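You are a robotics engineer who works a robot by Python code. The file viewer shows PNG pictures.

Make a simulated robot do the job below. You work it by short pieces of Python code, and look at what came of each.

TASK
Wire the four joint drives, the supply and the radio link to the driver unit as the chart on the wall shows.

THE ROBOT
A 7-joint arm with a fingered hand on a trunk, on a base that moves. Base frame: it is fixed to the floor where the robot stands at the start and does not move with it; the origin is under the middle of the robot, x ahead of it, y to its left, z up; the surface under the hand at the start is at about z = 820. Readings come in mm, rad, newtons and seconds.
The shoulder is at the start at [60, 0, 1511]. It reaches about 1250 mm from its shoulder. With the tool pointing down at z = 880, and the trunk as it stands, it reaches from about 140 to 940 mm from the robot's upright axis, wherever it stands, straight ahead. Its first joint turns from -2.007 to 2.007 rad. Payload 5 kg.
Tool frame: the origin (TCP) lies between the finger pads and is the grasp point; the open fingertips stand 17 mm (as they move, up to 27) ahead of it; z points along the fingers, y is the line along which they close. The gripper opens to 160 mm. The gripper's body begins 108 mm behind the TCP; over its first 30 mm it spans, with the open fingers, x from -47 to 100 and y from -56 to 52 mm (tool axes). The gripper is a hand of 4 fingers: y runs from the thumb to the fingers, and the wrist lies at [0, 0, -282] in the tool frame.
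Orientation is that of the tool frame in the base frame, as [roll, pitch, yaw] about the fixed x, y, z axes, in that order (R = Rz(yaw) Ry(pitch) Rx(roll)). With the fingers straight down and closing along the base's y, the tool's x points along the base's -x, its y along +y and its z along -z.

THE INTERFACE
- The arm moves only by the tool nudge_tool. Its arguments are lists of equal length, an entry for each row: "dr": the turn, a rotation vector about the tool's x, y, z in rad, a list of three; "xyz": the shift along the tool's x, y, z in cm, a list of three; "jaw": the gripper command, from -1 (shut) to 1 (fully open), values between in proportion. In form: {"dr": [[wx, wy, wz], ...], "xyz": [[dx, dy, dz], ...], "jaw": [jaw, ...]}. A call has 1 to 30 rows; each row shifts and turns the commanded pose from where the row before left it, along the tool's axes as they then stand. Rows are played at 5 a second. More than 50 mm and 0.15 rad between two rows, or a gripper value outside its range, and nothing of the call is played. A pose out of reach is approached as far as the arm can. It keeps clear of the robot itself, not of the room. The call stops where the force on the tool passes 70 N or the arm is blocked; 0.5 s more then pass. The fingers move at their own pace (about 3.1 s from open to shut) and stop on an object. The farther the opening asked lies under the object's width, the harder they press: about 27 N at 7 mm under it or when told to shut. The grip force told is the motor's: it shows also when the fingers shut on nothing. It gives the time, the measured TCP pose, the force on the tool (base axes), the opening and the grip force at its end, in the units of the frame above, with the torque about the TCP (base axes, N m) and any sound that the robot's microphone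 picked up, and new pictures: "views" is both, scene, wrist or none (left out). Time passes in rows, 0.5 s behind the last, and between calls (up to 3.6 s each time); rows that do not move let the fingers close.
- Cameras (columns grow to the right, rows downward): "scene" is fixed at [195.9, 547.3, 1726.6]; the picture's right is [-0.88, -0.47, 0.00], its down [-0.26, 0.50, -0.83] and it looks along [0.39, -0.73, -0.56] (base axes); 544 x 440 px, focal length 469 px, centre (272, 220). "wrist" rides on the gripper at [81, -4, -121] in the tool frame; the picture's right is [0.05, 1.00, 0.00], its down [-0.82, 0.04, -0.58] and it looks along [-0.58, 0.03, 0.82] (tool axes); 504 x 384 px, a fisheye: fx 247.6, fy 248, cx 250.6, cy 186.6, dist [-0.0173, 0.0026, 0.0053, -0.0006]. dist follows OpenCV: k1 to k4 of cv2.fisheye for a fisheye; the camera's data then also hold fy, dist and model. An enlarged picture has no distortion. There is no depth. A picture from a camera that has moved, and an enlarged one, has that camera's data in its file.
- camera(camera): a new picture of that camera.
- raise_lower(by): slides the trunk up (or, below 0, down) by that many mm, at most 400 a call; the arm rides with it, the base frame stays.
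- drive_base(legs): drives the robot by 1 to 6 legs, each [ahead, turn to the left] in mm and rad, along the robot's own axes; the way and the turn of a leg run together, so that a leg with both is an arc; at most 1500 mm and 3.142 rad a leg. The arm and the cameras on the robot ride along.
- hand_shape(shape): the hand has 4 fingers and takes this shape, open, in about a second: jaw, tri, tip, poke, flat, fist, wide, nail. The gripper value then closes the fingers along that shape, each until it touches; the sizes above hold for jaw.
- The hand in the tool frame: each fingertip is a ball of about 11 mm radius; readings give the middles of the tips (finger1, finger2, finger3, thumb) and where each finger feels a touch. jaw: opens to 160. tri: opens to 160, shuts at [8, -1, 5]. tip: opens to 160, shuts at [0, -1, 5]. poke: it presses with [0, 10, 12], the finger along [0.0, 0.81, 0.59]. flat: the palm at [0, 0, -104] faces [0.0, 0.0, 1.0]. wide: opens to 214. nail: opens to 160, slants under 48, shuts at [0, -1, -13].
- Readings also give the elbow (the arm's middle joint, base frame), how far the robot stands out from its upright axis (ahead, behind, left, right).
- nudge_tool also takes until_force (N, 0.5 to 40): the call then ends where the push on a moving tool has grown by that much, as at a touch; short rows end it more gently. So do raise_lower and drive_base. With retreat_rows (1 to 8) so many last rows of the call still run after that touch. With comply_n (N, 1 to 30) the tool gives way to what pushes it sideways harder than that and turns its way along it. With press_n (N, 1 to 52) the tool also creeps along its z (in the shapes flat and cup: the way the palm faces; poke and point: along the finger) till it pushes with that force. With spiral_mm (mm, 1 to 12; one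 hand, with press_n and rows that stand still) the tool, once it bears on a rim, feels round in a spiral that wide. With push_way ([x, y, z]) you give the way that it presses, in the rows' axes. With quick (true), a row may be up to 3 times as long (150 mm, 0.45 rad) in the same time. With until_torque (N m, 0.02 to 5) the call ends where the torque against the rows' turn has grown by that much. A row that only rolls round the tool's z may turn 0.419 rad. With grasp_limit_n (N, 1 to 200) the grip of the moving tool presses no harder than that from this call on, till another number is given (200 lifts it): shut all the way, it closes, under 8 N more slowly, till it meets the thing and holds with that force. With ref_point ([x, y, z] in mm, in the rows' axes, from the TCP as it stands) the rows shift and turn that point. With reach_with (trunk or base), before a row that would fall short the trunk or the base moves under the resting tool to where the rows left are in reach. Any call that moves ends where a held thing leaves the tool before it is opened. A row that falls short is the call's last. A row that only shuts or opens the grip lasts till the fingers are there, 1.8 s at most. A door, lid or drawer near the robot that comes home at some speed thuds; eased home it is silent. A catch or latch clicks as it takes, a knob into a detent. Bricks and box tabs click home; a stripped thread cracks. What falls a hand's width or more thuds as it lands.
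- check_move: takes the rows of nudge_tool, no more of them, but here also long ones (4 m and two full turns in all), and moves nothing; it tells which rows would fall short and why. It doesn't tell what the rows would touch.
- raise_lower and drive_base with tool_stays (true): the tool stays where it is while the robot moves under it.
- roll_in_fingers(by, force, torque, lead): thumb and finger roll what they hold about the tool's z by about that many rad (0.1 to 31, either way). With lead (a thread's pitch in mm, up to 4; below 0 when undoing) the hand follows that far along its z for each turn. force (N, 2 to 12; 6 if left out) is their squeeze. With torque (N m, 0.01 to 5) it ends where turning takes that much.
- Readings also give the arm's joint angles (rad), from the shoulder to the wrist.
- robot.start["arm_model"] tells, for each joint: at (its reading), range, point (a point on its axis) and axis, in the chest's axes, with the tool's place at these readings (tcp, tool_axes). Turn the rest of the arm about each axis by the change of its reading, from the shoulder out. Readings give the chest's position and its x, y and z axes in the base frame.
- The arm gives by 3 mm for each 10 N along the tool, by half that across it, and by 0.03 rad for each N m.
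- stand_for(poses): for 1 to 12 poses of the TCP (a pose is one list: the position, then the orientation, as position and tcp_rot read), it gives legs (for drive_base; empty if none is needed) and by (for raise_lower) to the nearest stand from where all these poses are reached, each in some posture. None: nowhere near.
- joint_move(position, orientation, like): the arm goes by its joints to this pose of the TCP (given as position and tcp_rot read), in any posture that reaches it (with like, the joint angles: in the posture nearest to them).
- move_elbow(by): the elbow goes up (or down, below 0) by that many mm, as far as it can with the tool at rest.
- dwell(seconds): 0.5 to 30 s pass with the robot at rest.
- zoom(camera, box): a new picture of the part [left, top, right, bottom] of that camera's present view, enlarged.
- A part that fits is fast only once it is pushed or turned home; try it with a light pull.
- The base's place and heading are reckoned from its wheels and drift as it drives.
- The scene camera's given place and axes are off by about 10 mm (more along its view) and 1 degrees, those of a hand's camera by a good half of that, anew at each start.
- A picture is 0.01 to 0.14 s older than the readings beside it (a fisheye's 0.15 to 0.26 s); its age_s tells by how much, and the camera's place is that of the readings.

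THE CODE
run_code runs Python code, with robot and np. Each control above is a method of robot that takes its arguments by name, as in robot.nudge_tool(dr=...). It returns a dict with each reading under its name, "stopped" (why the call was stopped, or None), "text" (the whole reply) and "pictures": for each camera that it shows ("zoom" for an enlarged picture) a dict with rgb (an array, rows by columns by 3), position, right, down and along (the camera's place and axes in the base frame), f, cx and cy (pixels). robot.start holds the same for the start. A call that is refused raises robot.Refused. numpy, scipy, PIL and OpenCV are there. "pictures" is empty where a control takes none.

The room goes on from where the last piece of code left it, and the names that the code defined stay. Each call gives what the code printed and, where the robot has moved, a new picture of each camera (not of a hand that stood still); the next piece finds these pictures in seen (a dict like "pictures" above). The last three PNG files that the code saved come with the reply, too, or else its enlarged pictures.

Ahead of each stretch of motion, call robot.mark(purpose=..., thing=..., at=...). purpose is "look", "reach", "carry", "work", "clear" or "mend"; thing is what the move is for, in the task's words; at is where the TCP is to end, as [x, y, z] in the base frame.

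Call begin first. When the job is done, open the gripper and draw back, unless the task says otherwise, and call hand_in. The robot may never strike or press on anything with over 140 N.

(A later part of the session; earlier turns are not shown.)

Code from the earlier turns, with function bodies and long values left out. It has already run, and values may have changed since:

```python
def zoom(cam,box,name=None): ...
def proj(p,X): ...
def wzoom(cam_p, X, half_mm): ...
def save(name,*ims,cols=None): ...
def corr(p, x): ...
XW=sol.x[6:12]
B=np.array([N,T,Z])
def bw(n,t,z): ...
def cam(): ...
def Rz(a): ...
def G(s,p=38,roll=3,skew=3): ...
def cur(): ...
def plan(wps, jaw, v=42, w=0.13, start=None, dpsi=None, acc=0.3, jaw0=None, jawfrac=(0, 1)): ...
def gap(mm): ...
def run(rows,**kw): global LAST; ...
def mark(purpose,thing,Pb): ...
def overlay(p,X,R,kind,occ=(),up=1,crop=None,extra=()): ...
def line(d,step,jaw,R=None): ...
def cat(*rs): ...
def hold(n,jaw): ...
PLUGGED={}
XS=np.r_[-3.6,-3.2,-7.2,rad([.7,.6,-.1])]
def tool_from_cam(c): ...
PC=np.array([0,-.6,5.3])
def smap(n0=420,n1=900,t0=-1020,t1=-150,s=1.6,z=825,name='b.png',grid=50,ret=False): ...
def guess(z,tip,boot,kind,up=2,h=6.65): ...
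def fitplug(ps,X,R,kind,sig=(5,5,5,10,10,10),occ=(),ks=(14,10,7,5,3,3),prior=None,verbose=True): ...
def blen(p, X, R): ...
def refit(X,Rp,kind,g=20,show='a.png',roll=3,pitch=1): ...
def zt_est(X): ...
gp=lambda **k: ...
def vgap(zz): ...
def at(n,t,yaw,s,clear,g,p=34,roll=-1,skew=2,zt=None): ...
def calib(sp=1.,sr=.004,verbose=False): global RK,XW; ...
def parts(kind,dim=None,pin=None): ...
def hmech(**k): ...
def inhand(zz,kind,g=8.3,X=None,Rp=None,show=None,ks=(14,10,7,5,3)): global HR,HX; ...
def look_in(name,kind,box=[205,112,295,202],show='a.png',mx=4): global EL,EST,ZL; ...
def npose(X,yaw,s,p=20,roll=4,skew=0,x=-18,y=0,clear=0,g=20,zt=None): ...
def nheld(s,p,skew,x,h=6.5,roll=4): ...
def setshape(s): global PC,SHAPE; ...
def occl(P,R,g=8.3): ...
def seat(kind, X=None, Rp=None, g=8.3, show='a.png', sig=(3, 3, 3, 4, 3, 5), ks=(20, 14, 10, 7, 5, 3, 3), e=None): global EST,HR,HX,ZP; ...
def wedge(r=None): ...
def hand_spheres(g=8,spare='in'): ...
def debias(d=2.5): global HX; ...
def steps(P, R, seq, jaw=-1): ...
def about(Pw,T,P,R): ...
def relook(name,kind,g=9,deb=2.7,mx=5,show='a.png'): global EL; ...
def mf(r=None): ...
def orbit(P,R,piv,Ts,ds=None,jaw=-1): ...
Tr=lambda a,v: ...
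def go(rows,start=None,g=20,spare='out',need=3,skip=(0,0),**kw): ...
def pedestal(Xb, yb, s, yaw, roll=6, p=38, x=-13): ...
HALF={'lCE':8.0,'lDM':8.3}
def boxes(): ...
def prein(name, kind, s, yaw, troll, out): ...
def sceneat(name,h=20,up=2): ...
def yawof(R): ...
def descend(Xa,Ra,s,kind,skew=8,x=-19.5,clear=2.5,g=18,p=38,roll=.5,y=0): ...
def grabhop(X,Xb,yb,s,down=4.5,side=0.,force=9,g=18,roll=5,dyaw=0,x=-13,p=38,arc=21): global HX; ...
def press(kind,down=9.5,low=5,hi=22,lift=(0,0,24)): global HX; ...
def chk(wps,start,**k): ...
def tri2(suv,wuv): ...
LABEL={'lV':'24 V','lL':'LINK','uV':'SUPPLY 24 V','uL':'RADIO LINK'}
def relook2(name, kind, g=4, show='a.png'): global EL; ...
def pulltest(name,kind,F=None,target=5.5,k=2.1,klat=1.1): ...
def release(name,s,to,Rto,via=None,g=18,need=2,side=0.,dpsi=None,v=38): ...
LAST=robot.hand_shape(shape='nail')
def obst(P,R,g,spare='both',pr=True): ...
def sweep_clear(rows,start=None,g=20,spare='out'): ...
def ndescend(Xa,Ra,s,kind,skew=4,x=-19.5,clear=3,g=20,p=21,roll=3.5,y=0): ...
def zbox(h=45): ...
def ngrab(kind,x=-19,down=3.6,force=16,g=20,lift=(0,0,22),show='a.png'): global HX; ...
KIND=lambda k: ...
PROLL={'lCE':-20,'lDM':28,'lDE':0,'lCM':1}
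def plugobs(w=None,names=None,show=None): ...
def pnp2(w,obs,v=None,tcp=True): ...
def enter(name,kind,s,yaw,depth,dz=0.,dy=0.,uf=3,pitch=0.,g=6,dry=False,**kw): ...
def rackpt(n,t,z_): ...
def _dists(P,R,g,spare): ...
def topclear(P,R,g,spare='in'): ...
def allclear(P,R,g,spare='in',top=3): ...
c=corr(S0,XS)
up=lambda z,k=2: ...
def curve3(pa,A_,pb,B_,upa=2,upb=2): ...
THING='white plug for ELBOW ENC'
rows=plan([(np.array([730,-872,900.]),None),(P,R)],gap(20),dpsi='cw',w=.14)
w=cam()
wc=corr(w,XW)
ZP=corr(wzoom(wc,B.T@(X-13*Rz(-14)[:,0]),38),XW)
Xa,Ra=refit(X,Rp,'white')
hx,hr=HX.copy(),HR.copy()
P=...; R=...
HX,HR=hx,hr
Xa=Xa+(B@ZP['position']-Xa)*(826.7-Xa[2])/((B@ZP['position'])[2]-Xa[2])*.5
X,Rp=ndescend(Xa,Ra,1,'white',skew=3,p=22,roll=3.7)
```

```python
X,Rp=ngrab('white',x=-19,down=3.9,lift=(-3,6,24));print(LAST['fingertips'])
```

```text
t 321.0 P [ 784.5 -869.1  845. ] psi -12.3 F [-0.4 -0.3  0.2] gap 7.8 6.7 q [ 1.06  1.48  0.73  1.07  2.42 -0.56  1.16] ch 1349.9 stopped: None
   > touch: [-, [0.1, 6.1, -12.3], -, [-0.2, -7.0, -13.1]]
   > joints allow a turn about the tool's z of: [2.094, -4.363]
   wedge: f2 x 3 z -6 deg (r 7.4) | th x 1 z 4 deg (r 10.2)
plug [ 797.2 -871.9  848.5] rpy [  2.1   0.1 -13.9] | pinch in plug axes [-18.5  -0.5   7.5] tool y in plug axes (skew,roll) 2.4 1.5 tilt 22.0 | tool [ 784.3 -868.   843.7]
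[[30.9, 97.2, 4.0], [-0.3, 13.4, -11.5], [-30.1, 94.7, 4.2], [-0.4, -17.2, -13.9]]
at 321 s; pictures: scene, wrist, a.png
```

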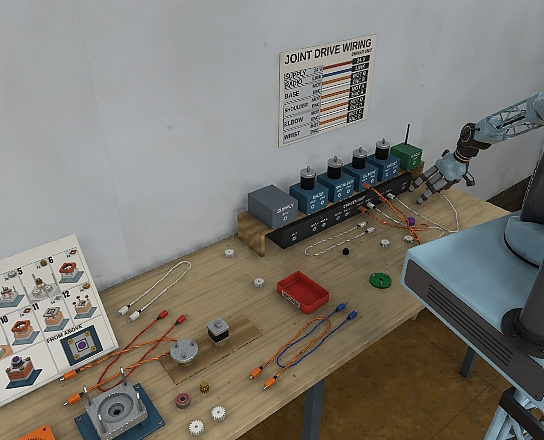

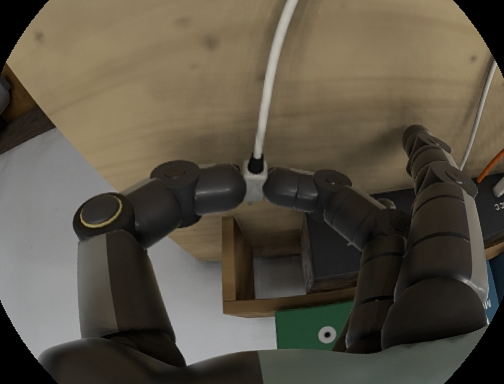

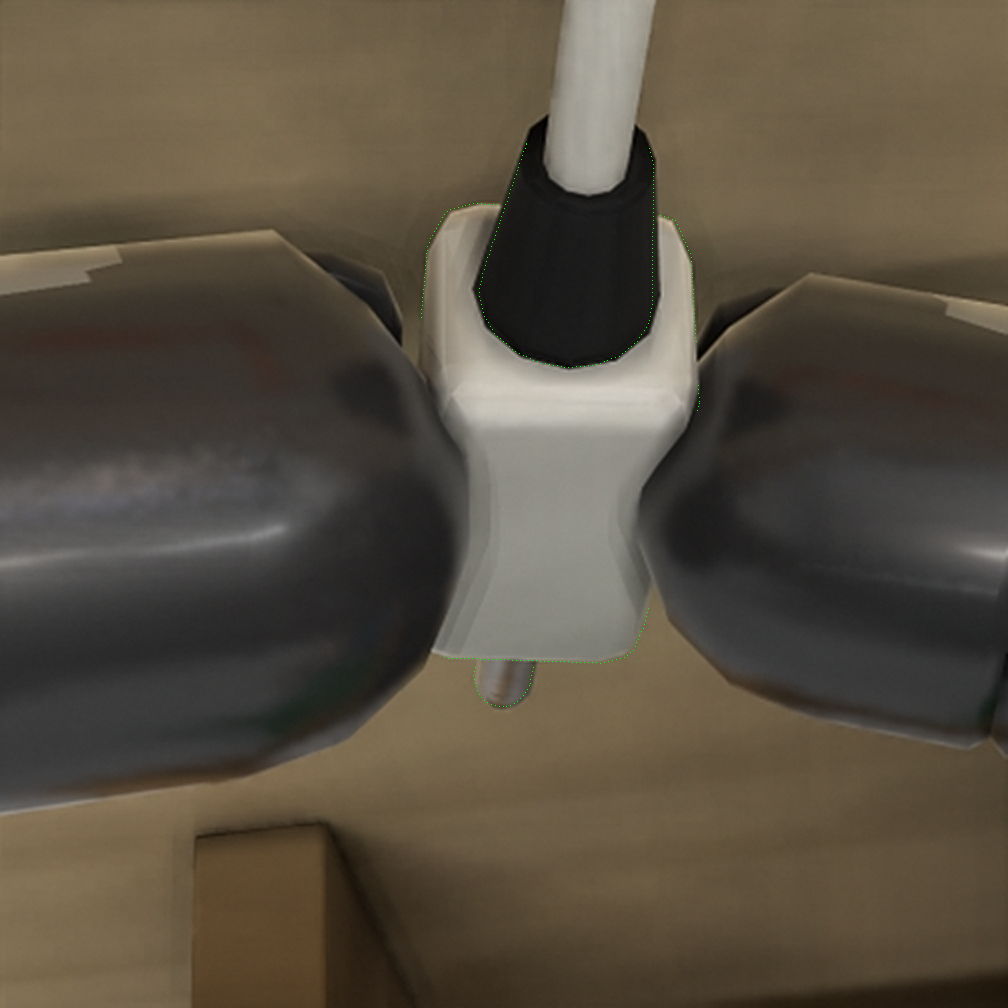

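```python
Pt,Rt=prein('uEE','white',1,0.5,35,13);print(Pt,allclear(Pt,Rt,7,'in'))
P0,R0=cur()
rows=plan([(np.array([778,-800,915.]),None),(np.array([785,-660,950.]),Rt),(Pt+[-14,-8,3],Rt),(Pt,Rt)],-1,v=34,acc=.2)
mark('carry',THING,Pt)
r=go(rows,g=7,spare='in',grasp_limit_n=27);wedge()
X,Rp=relook('uEE','white',g=7,deb=1.0)
save('b.png',up(sceneat('uEE')))
```

```text
[ 832.6 -593.1  934.7] spare/drv-60 14.6, sparenail/drv60 15.4, spare/drv60 18.6
path clearance [11, 26, 38, 44, 50, 53, 56, 59, 60, 54, 40, 27, 18, 15] things min 94 at row 3
t 324.3 P [ 831.6 -593.1  933.1] psi -4.6 F [-0.4  0.  -1.8] gap 6.7 12.2 q [ 1.16  1.57  1.14  1.33  2.48 -0.9   1.17] ch 1349.0 stopped: None
   > touch: [-, [-0.2, 5.6, -12.6], -, [0.0, -6.6, -12.2]]
   > joints allow a turn about the tool's z of: [1.92, -3.316]
   wedge: f2 x -1 z -9 deg (r 7.5) | th x 0 z 11 deg (r 10.6)
pnp ['uEE', 'uSE', 'uSM'] cost 1.9 shift [-0.2  1.7 -1. ] turn [ 0.14 -0.07 -0.11]
plug [ 846.7 -595.9  938.7] rpy [33.5  0.   0.3] | pinch in plug axes [-18.3  -0.7   7.7] tool y in plug axes (skew,roll) 2.4 1.4 tilt 21.7 | tool [ 833.3 -593.   935.1]
tip-socket [-13.3  -0.    0.8] face gap 27.2
at 324 s; pictures: scene, wrist, a.png, b.png
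```

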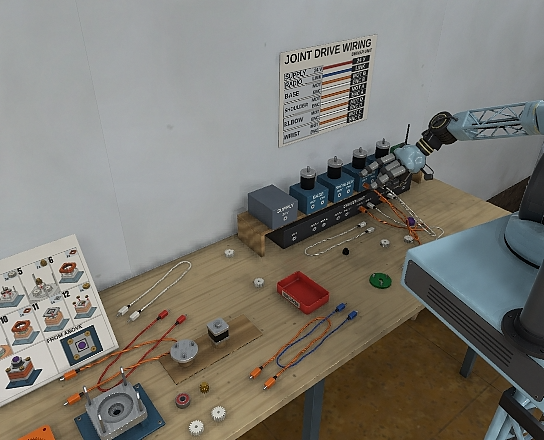

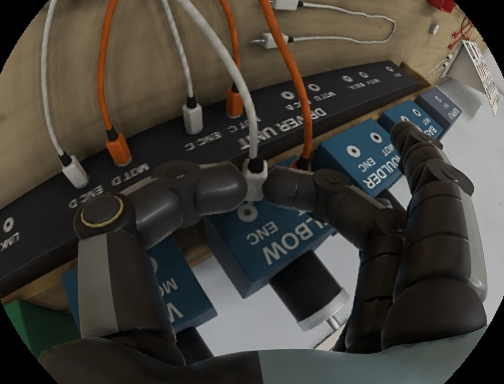

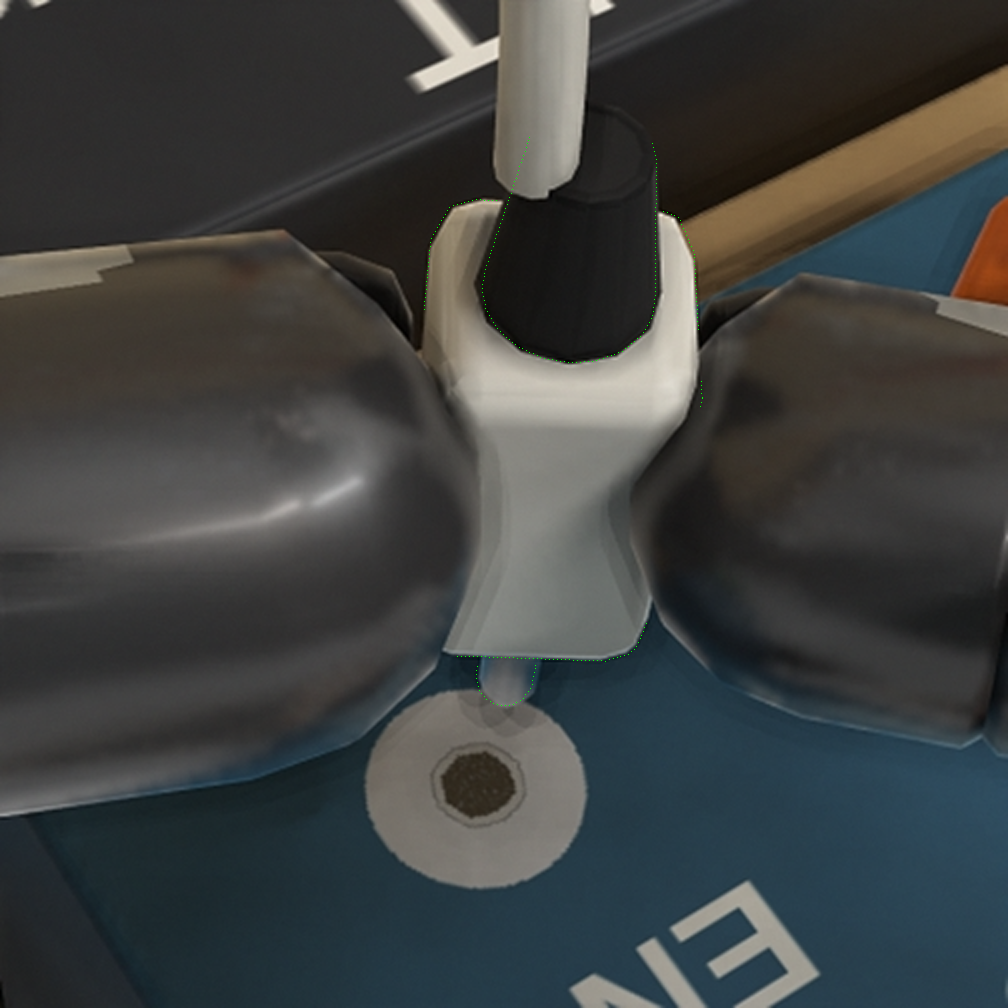

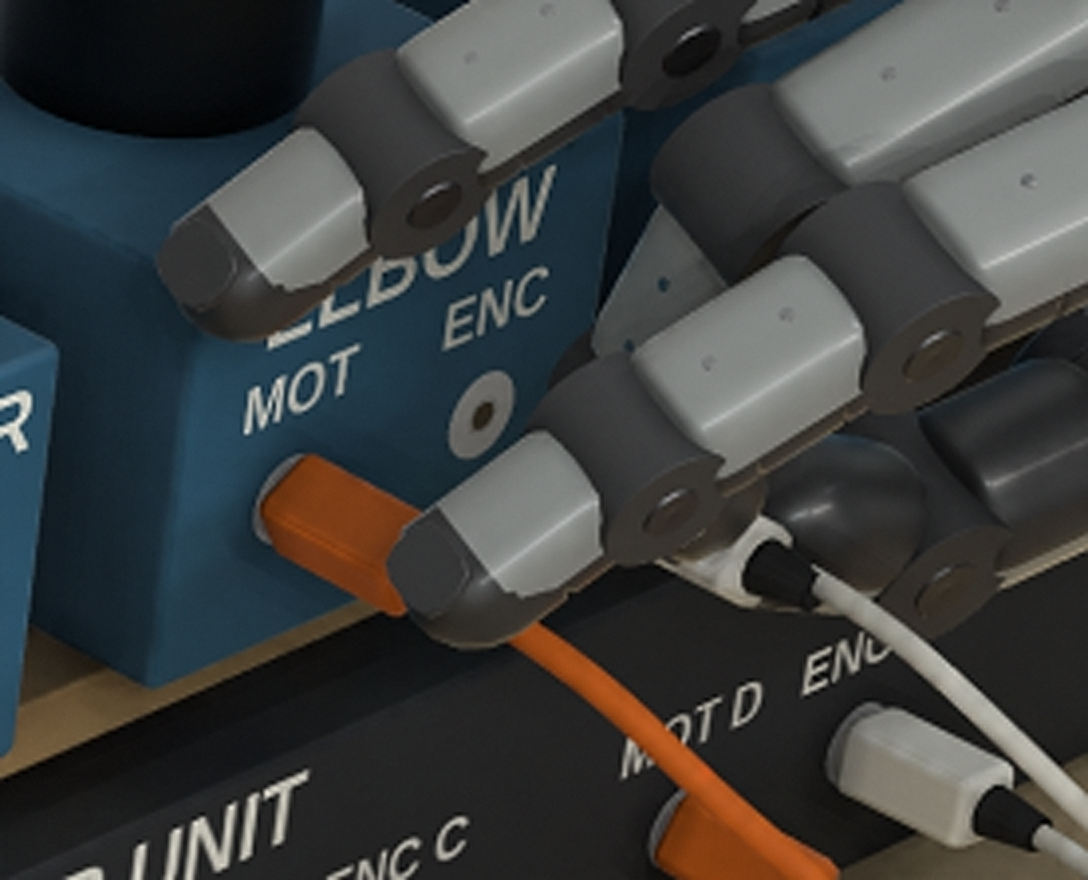

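```python
smap(520,900,-900,-450,2.4,825,'b.png')
uv=proj(c,bw(720,-650,860));z2=corr(zoom('scene',[int(uv[0]-50),int(uv[1]-40),int(uv[0]+50),int(uv[1]+40)]),XS);save('c.png',up(z2))
z=zoom('wrist',[20,0,330,200]);save('a.png',up(z))
```

```text
at 324 s; pictures: b.png, c.png, a.png
```

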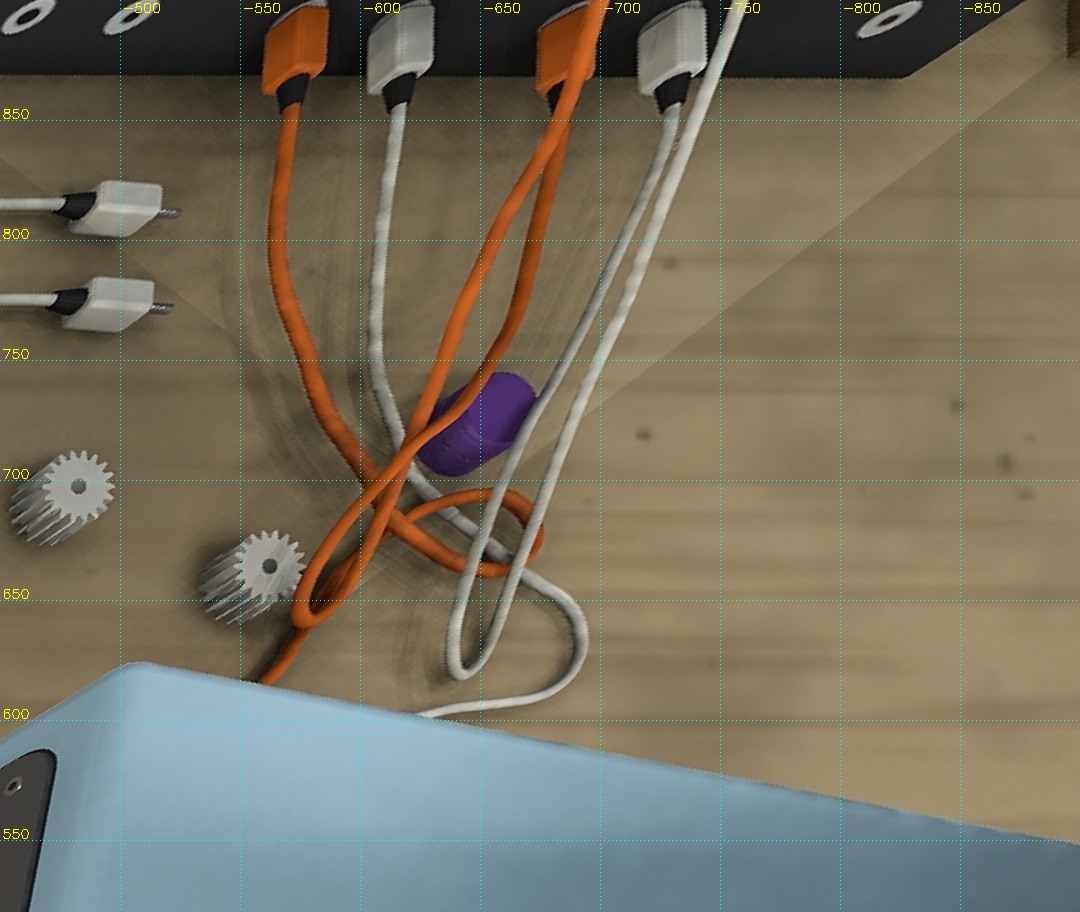

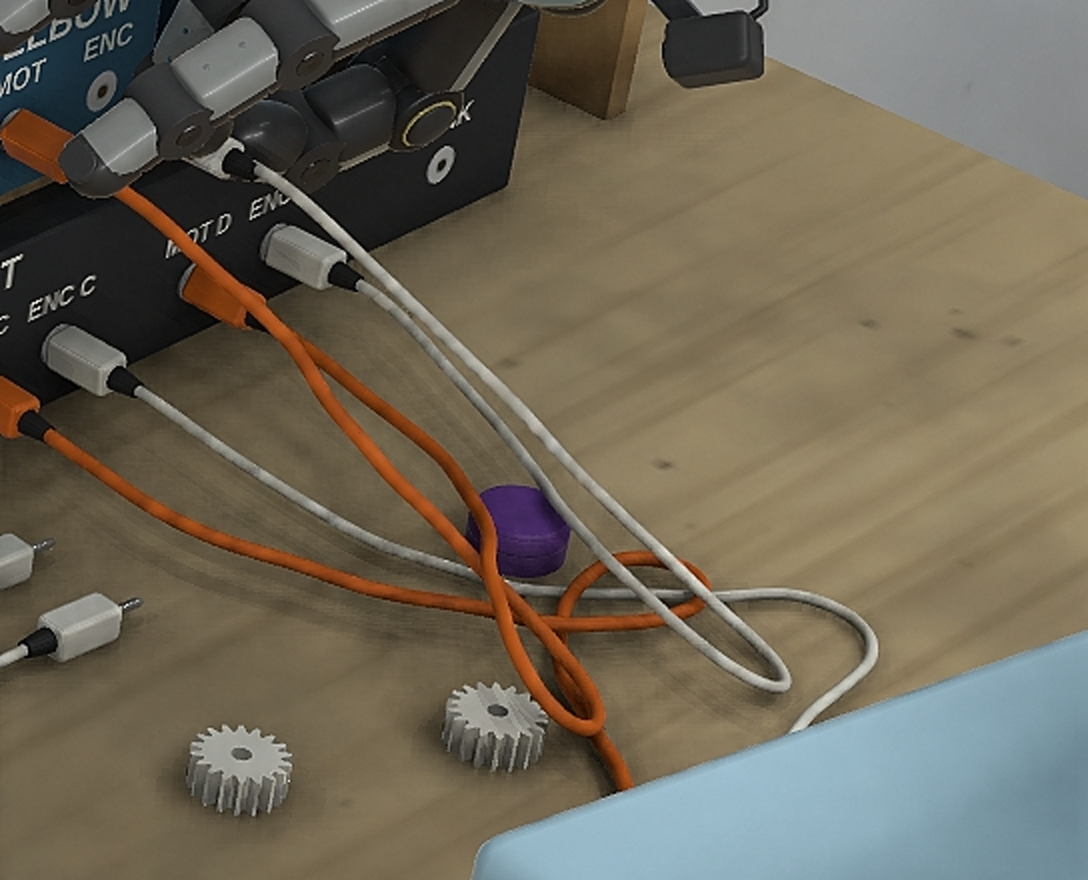

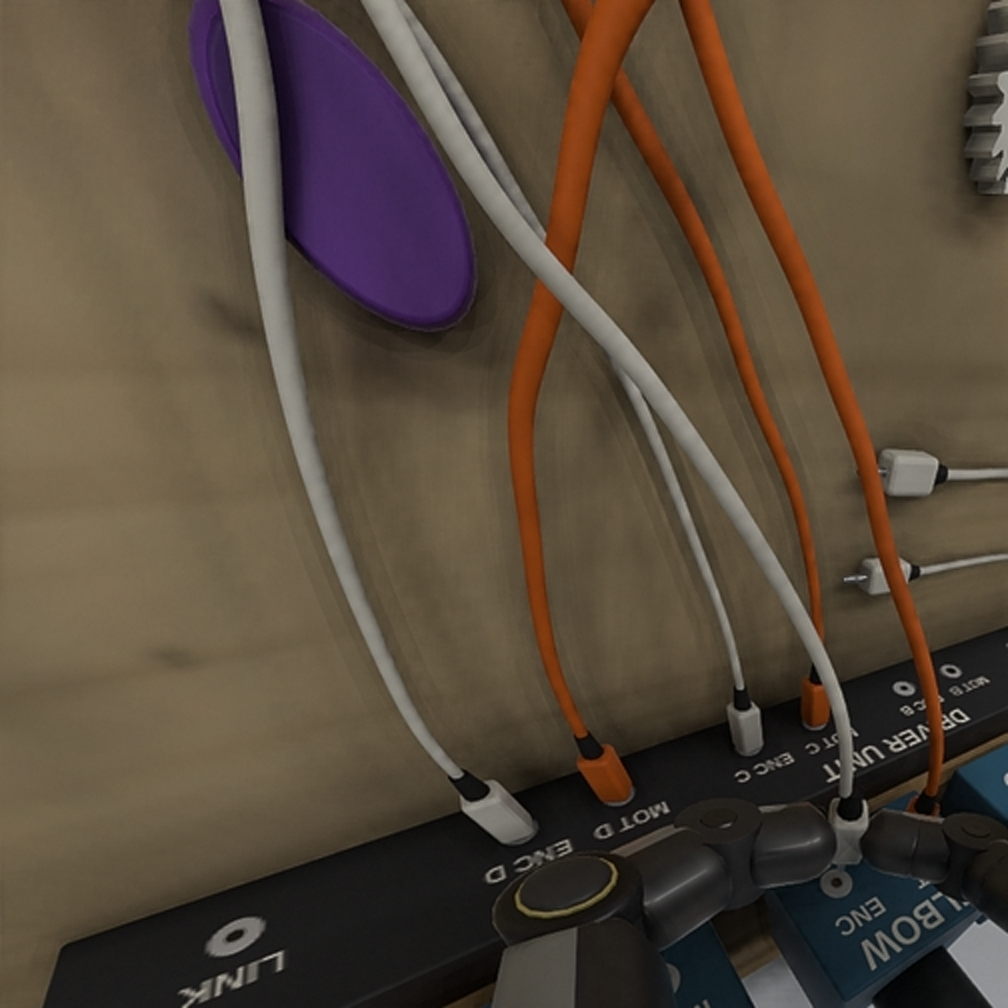

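```python
F0=mf()
r=enter('uEE','white',1,0.3,13.9,uf=4.5,g=6.5)
X,Rp=relook2('uEE','white',g=6.5)
```

```text
mean F (bench) [-0.5  0.  -1.8]
at the mouth: th/drv-60 4.5, thnail/drv-60 6.2, f2nail/drv-60 7.2 | home: th/drv-60 4.5, thnail/drv-60 6.2, f2nail/drv-60 7.2
t 327.8 P [ 852.1 -592.1  934.3] psi -4.3 F [ 1.4 -1.1  0.2] gap 6.7 27.2 q [ 1.12  1.58  1.15  1.28  2.48 -0.91  1.17] ch 1349.2 stopped: stopped in row 14: the force on the tool changed by as much as was asked; the commanded pose now lies on the row's line, as far along as the tool got
   > touch: [-, [1.1, 6.2, -10.9], -, [0.2, -7.0, -11.4]]
   > joints allow a turn about the tool's z of: [1.92, -3.316]
   > stopped in row 14: the force on the tool changed by as much as was asked; the commanded pose now lies on the row's line, as far along as the tool got
   mean F (bench) [ 1.4 -1.1  0.2]
   wedge: f2 x 10 z 4 deg (r 6.9) | th x 7 z 27 deg (r 9.5)
pnp ['uSE', 'uSM'] cost 0.2 shift [-0.1 -0.1 -0.6] turn [ 0.04 -0.05  0.  ]
plug [ 865.4 -595.8  938. ] rpy [33.9 -0.5  0.9] | pinch in plug axes [-18.1  -0.7   7.2] tool y in plug axes (skew,roll) 1.4 1.0 tilt 21.7 | tool [ 852.2 -593.   933.8]
tip-socket [ 6.3  0.5 -0.2] face gap 7.6
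at 328 s; pictures: scene, wrist, a.png
```

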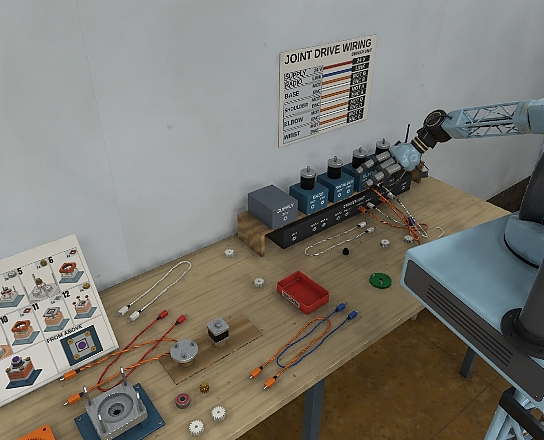

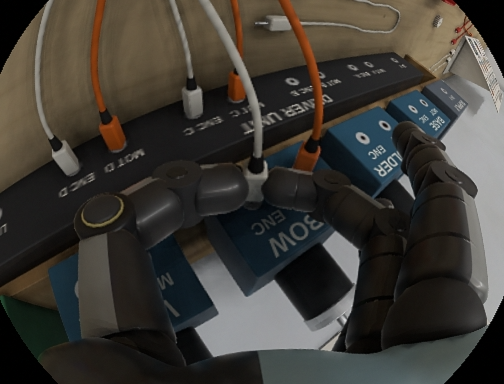

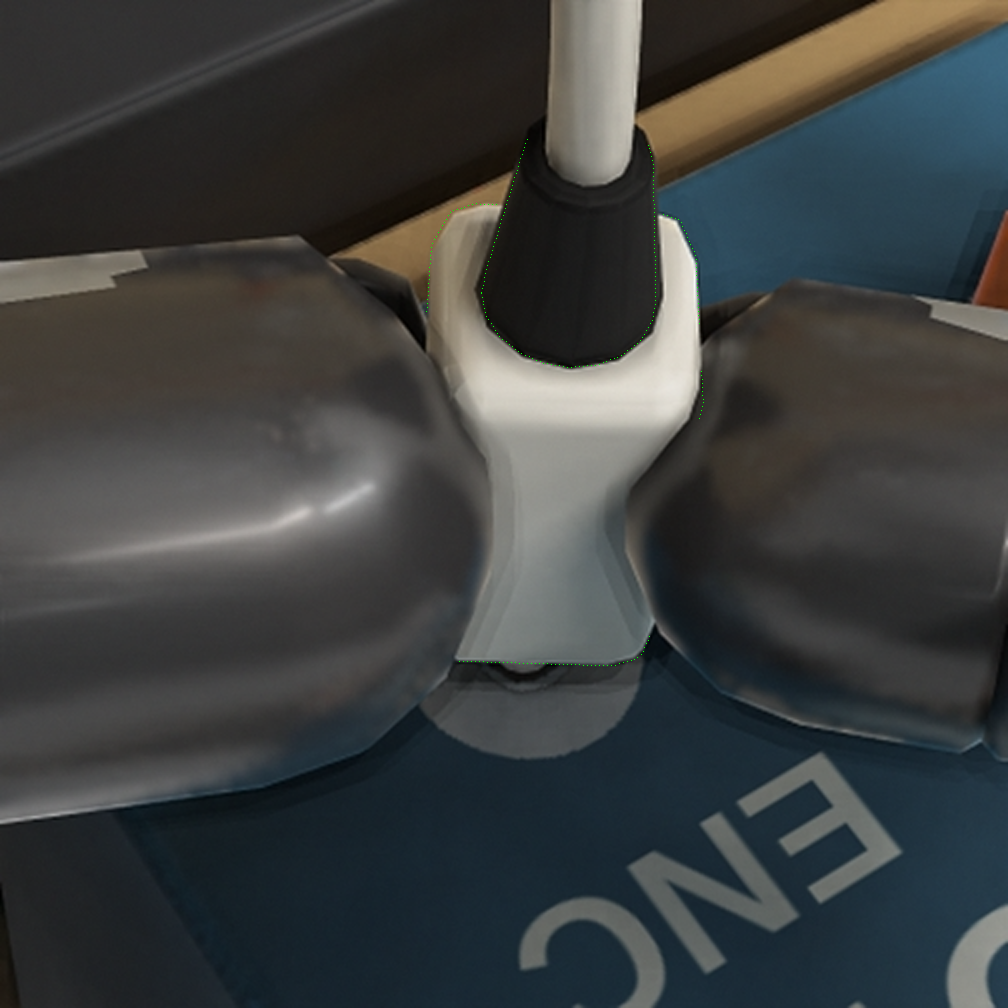

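```python
def push(name,kind,d,dy=0.,dz=0.,step=1.25):
    P0,R0=cur();mark('work','press the %s plug home in %s'%(kind,LABEL[name]),P0+[d*.5,0,0])
    r=run(cat(line([d,dy,dz],step,-1,R0),hold(2,-1)),grasp_limit_n=27);F=mf();return r,F
r,F=push('uEE','white',13.5,dy=-.5)
X,Rp=relook2('uEE','white',g=6.5,show='b.png')
if 'snap' in r['text'] or 'click' in r['text']:
    F=pulltest('uEE','white',F=F-F0*[0,0,1])
```

```text
t 330.4 P [ 859.6 -593.3  935.1] psi -4.6 F [-11.3   2.1   1.5] gap 6.8 26.9 q [ 1.1   1.59  1.15  1.25  2.49 -0.92  1.17] ch 1348.4 stopped: None
   > mean force: [-8.56, 6.47, 1.02]
   > touch: [-, [-0.4, 6.5, -9.6], -, [0.2, -7.4, -11.5]]
   > joints allow a turn about the tool's z of: [1.92, -3.316]
   > heard: snap
   mean F (bench) [-10.5   2.4   1. ]
pnp ['uSE', 'uSM'] cost 0.8 shift [ 0.3 -0.9 -0.8] turn [-0.   -0.09  0.06]
plug [ 872.5 -596.6  938.6] rpy [35.1 -0.4  0.5] | pinch in plug axes [-17.5  -0.9   7.1] tool y in plug axes (skew,roll) 1.9 -0.1 tilt 21.7 | tool [ 860.  -593.9  934.1]
tip-socket [13.5 -0.4  0.4] face gap 0.4
t 331.7 P [ 858.5 -592.5  934.9] psi -4.6 F [ 5.6 -2.4 -0.5] gap 6.4 26.9 q [ 1.11  1.58  1.15  1.26  2.48 -0.92  1.17] ch 1350.3 stopped: None
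   > mean force: [4.28, -3.98, -0.71]
   > touch: [-, [1.2, 6.4, -10.7], -, [-0.8, -6.9, -10.0]]
   > joints allow a turn about the tool's z of: [1.92, -3.316]
   mean F (bench) [ 5.5 -1.9 -0.7]
at 332 s; pictures: scene, wrist, b.png, a.png
```

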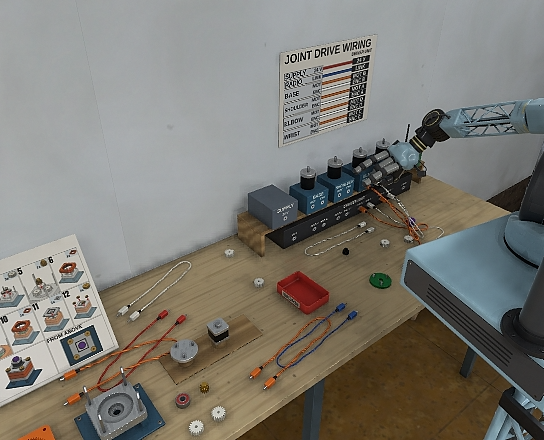

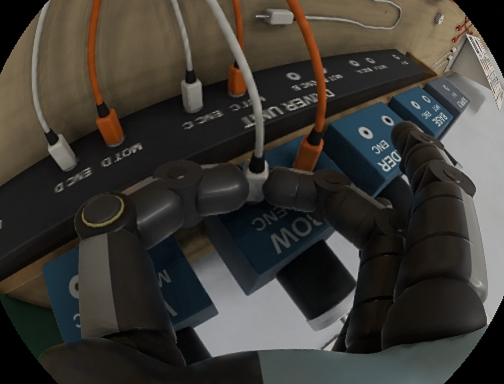

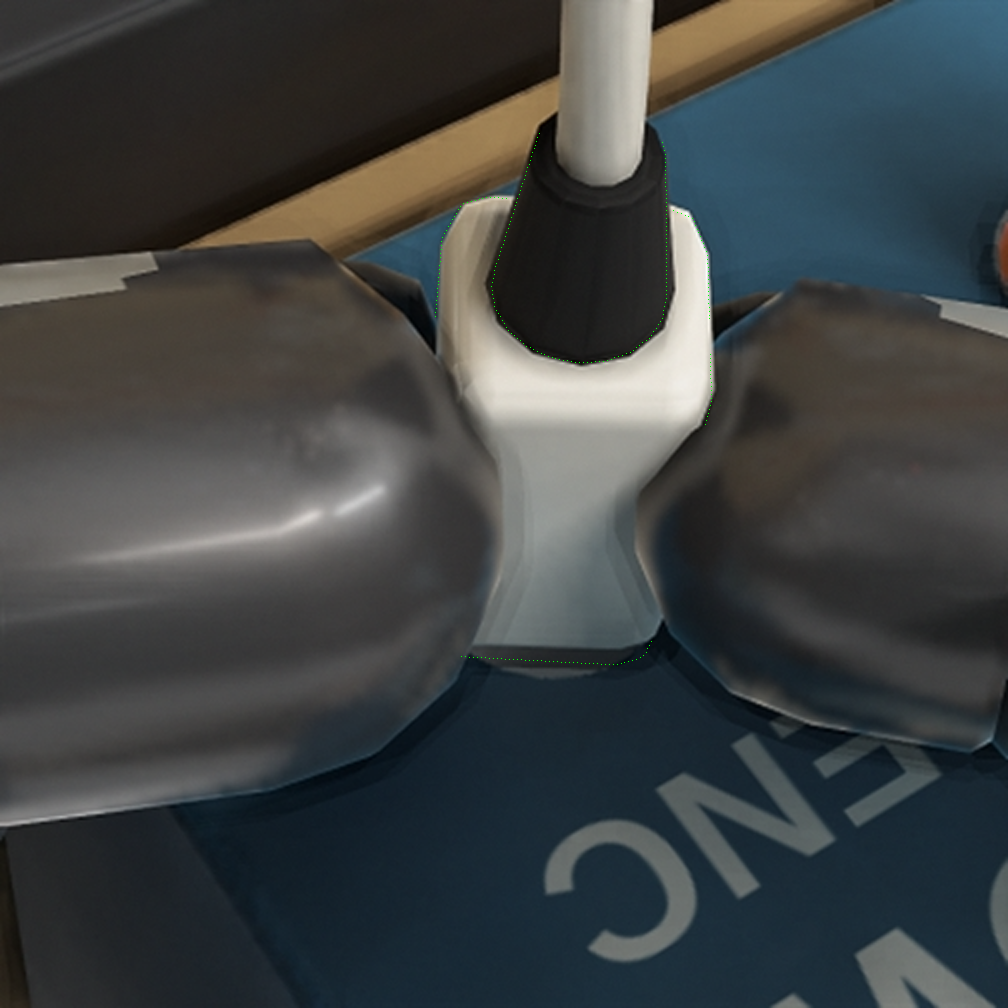

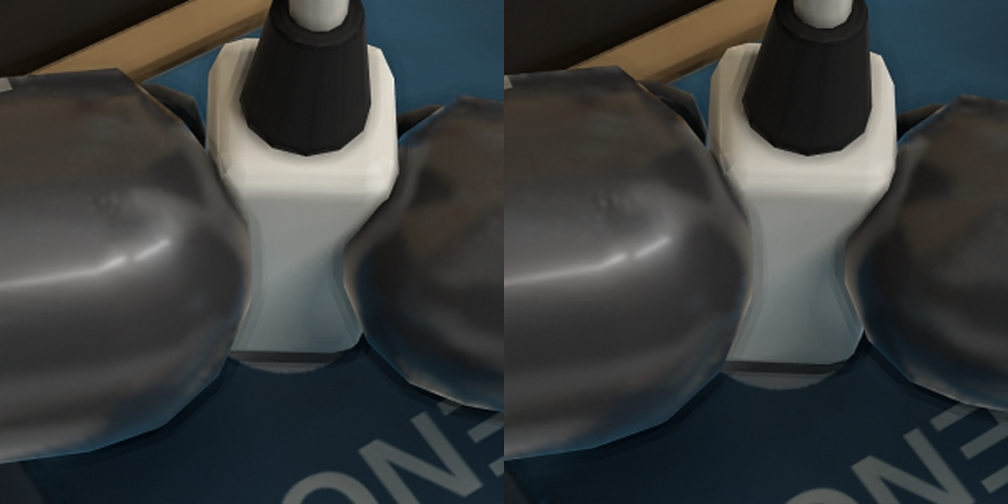

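```python
PLUGGED['uEE']='W3';HALF['uEE']=8.5;PROLL['uEE']=35
uv=proj(c,bw(672,-612,828));z2=corr(zoom('scene',[int(uv[0]-19),int(uv[1]-15),int(uv[0]+19),int(uv[1]+15)]),XS);save('c.png',up(z2))
hx,hr=HX.copy(),HR.copy()
for s in(1,-1):
  for p in(22,):
    Xa=np.array([505,-501,826.6]);Ra=Rz(147)
    P,R=npose(Xa,147,s,p=p,roll=3.5,skew=3,x=-18.5,clear=0,g=20);print('pick',s,P,allclear(P,R,20,'out'));obst(P,R,20,'out')
    HX=R.T@(Xa-P);HR=R.T@Ra
    for tr in((28,35,42) if s==1 else (0,4,8,14,35)):
        Pt,Rt=prein('uWM','orange',s,.5,tr,-9.5);print('  roll',tr,allclear(Pt,Rt,6,'in'),'| open',allclear(Pt,Rt,18,'out'))
HX,HR=hx,hr
```

```text
pick 1 [ 515.5 -509.8  820.9] th/table 0.1, thnail/table 0.4, f2nail/table 0.8
   things: cam/gear1 63.3, th/disc 82.8, th/gear2 93.7
  roll 28 spare/drv-60 -5.4, sparenail/drv-60 -4.5, sparenail/mot-60 3.1 | open th/drv-180 5.0, thnail/drv-180 6.8, f2nail/drv-180 8.7
  roll 35 spare/drv-60 4.7, sparenail/mot-60 4.7, th/drv-180 5.3 | open th/drv-180 5.0, thnail/drv-180 6.8, f2nail/drv-180 8.7
  roll 42 th/drv-180 5.3, thnail/drv-180 7.2, sparenail/mot-60 8.1 | open th/drv-180 5.0, thnail/drv-180 6.8, f2nail/drv-180 8.7
pick -1 [ 517.3 -507.1  820.9] th/table 0.1, thnail/table 0.4, f2nail/table 0.8
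   things: sparenail/disc 22.3, spare/gear2 55.3, spare/gear1 73.5
  roll 0 th/drv-180 5.3, thnail/drv-180 7.2, f2nail/drv-180 8.3 | open spare/radio -11.1, sparenail/radio -8.9, th/drv-180 5.0
  roll 4 th/drv-180 5.3, thnail/drv-180 7.2, spare/drv-180 8.1 | open spare/radio -11.2, sparenail/radio -8.9, th/drv-180 5.0
  roll 8 th/PuEE 4.6, th/drv-180 5.3, spare/drv-180 7.0 | open spare/radio -11.2, sparenail/radio -7.5, th/PuEE 1.1
  roll 14 th/PuEE -2.6, th/BuEE 3.3, th/drv-180 5.3 | open th/PuEE -4.3, spare/radio -3.8, th/BuEE 1.0
  roll 35 th/BuEE -15.1, th/PuEE -12.7, th/drv-180 5.3 | open th/PuEE -14.5, th/BuEE -13.4, th/drv-180 5.0
at 332 s; pictures: c.png
```

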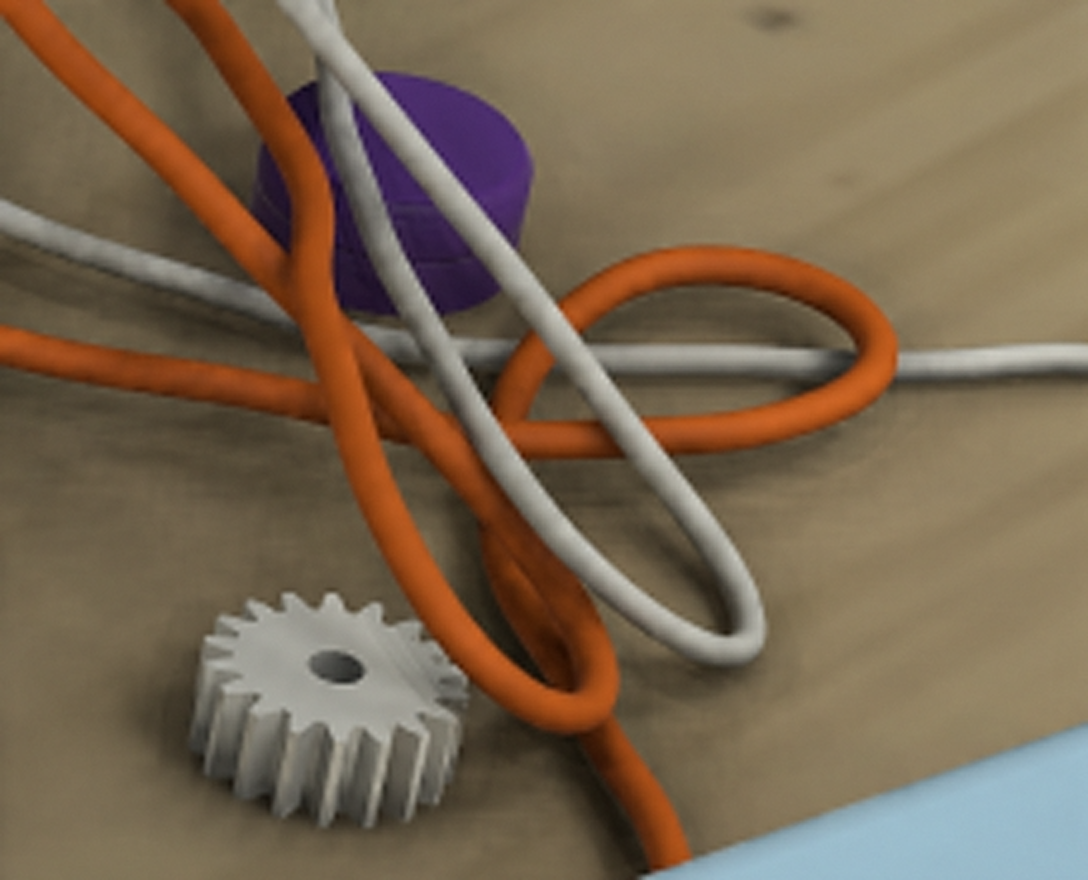

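```python
THING='orange plug for WRIST MOT'
X=np.array([505,-501,826.6]);P,R=npose(X,147,1,p=22,roll=3.7,skew=3,x=-19.5,clear=42,g=20)
P0,R0=cur()
r=release('uEE',1,P,R,via=[(np.array([790,-612,995.]),Rz(8)@G(1,18,20,0)),(np.array([640,-570,975.]),Rz(80)@G(1,8,4,0))],dpsi='ccw',v=38)
if r:
    w=cam();wc=corr(w,XW);EST=tool_from_cam(wc);ZP=corr(wzoom(wc,B.T@(X-13*Rz(147)[:,0]),38),XW);save('a.png',up(ZP))
```

```text
path clearance [0, -1, 5, 16, 37, 58, 74, 83, 91, 96, 100, 103, 108, 112, 116, 120, 127, 135, 143, 136, 127, 115, 102, 88, 73, 58, 47, 42] things min 98 at row 27
t 337.8 P [ 516.1 -509.6  863. ] psi 149.4 F [-0.3  0.2  0.3] gap 19.4 0.0 q [ 1.23  1.42  0.96  1.95  1.79 -1.22 -0.67] ch 1346.6 stopped: None
   > joints allow a turn about the tool's z of: [4.363, -2.269]
at 338 s; pictures: scene, wrist, a.png
```

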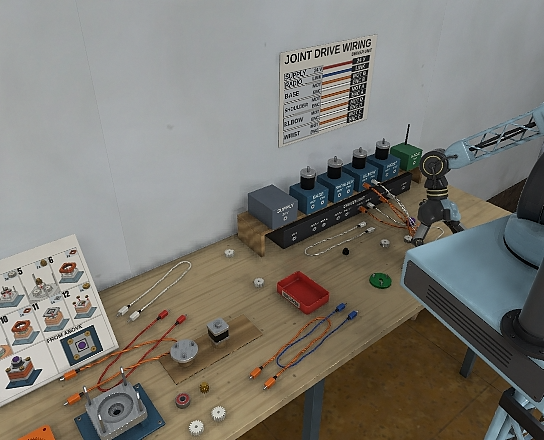

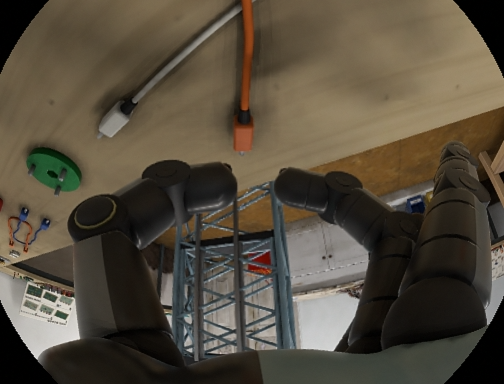

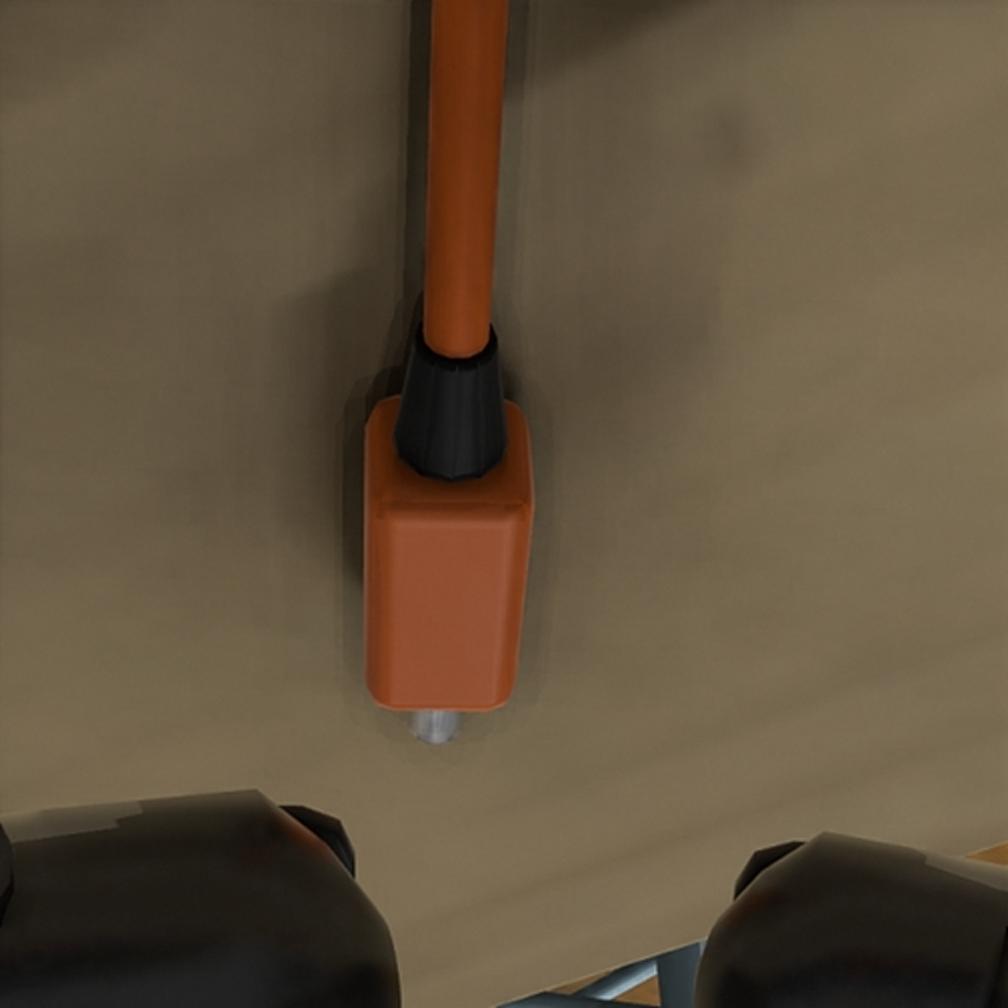

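```python
X,Rp=guess(ZP,(435,738),(458,340),'orange');Xa,Ra=refit(X,Rp,'orange',show='b.png')
zw=corr(wzoom(wc,bw(576,-438,826),35),XW);XW2,RW2=fitplug([zw],np.array([574,-425,826.7]),Rz(97),'white',sig=(8,8,.7,3,1,8),ks=(40,28,20,14,10,7,5,3,3));save('c.png',overlay(zw,XW2,RW2,'white'))
def pick(Xa,Ra,s,kind,skew=3,p=22,roll=3.7,x=-19,lift=(0,0,24),down=3.9):
    Xa=Xa.copy();Xa[2]=826.6
    X,Rp=ndescend(Xa,Ra,s,kind,skew=skew,p=p,roll=roll,x=x-.3)
    pc=HR.T@(PC-HX)
    if abs(pc[0]-x)>3.5 or abs(pc[1])>3 or not 8<pc[2]<12.5: print('CHECK before closing');return
    X,Rp=ngrab(kind,x=x,down=down+(pc[2]-9.8)*.6,lift=lift);return X,Rp
if abs(Xa[2]-826.6)<2: pick(Xa,Ra,1,'orange')
```

```text
plug [ 504.1 -495.8  825. ] rpy [  2.4   0.8 149.2] z by length 830.1 tool z cam/read 862.3 863.0
plug [ 574.  -424.8  826. ] rpy [ 1.2  0.  96. ] rms 0.18 sd [0.18 0.46 0.44 0.78 0.37 0.18]
path clearance [35, 23, 10, 3] things min 66 at row 3
t 338.9 P [ 515.1 -504.4  826.2] psi 151.4 F [ 0.1  0.7 -0.4] gap 19.4 0.0 q [ 1.19  1.47  0.91  1.92  1.75 -1.19 -0.68] ch 1346.8 stopped: None
   > joints allow a turn about the tool's z of: [4.363, -2.269]
plug [ 505.6 -494.5  824.6] rpy [  0.4   1.8 148.4] | pinch in plug axes [-17.9   0.3  12.9] tool y in plug axes (skew,roll) 3.9 3.3 tilt 23.7 | tool [ 515.3 -502.8  825.8]
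CHECK before closing
at 339 s; pictures: scene, wrist, b.png, c.png, a.png
```

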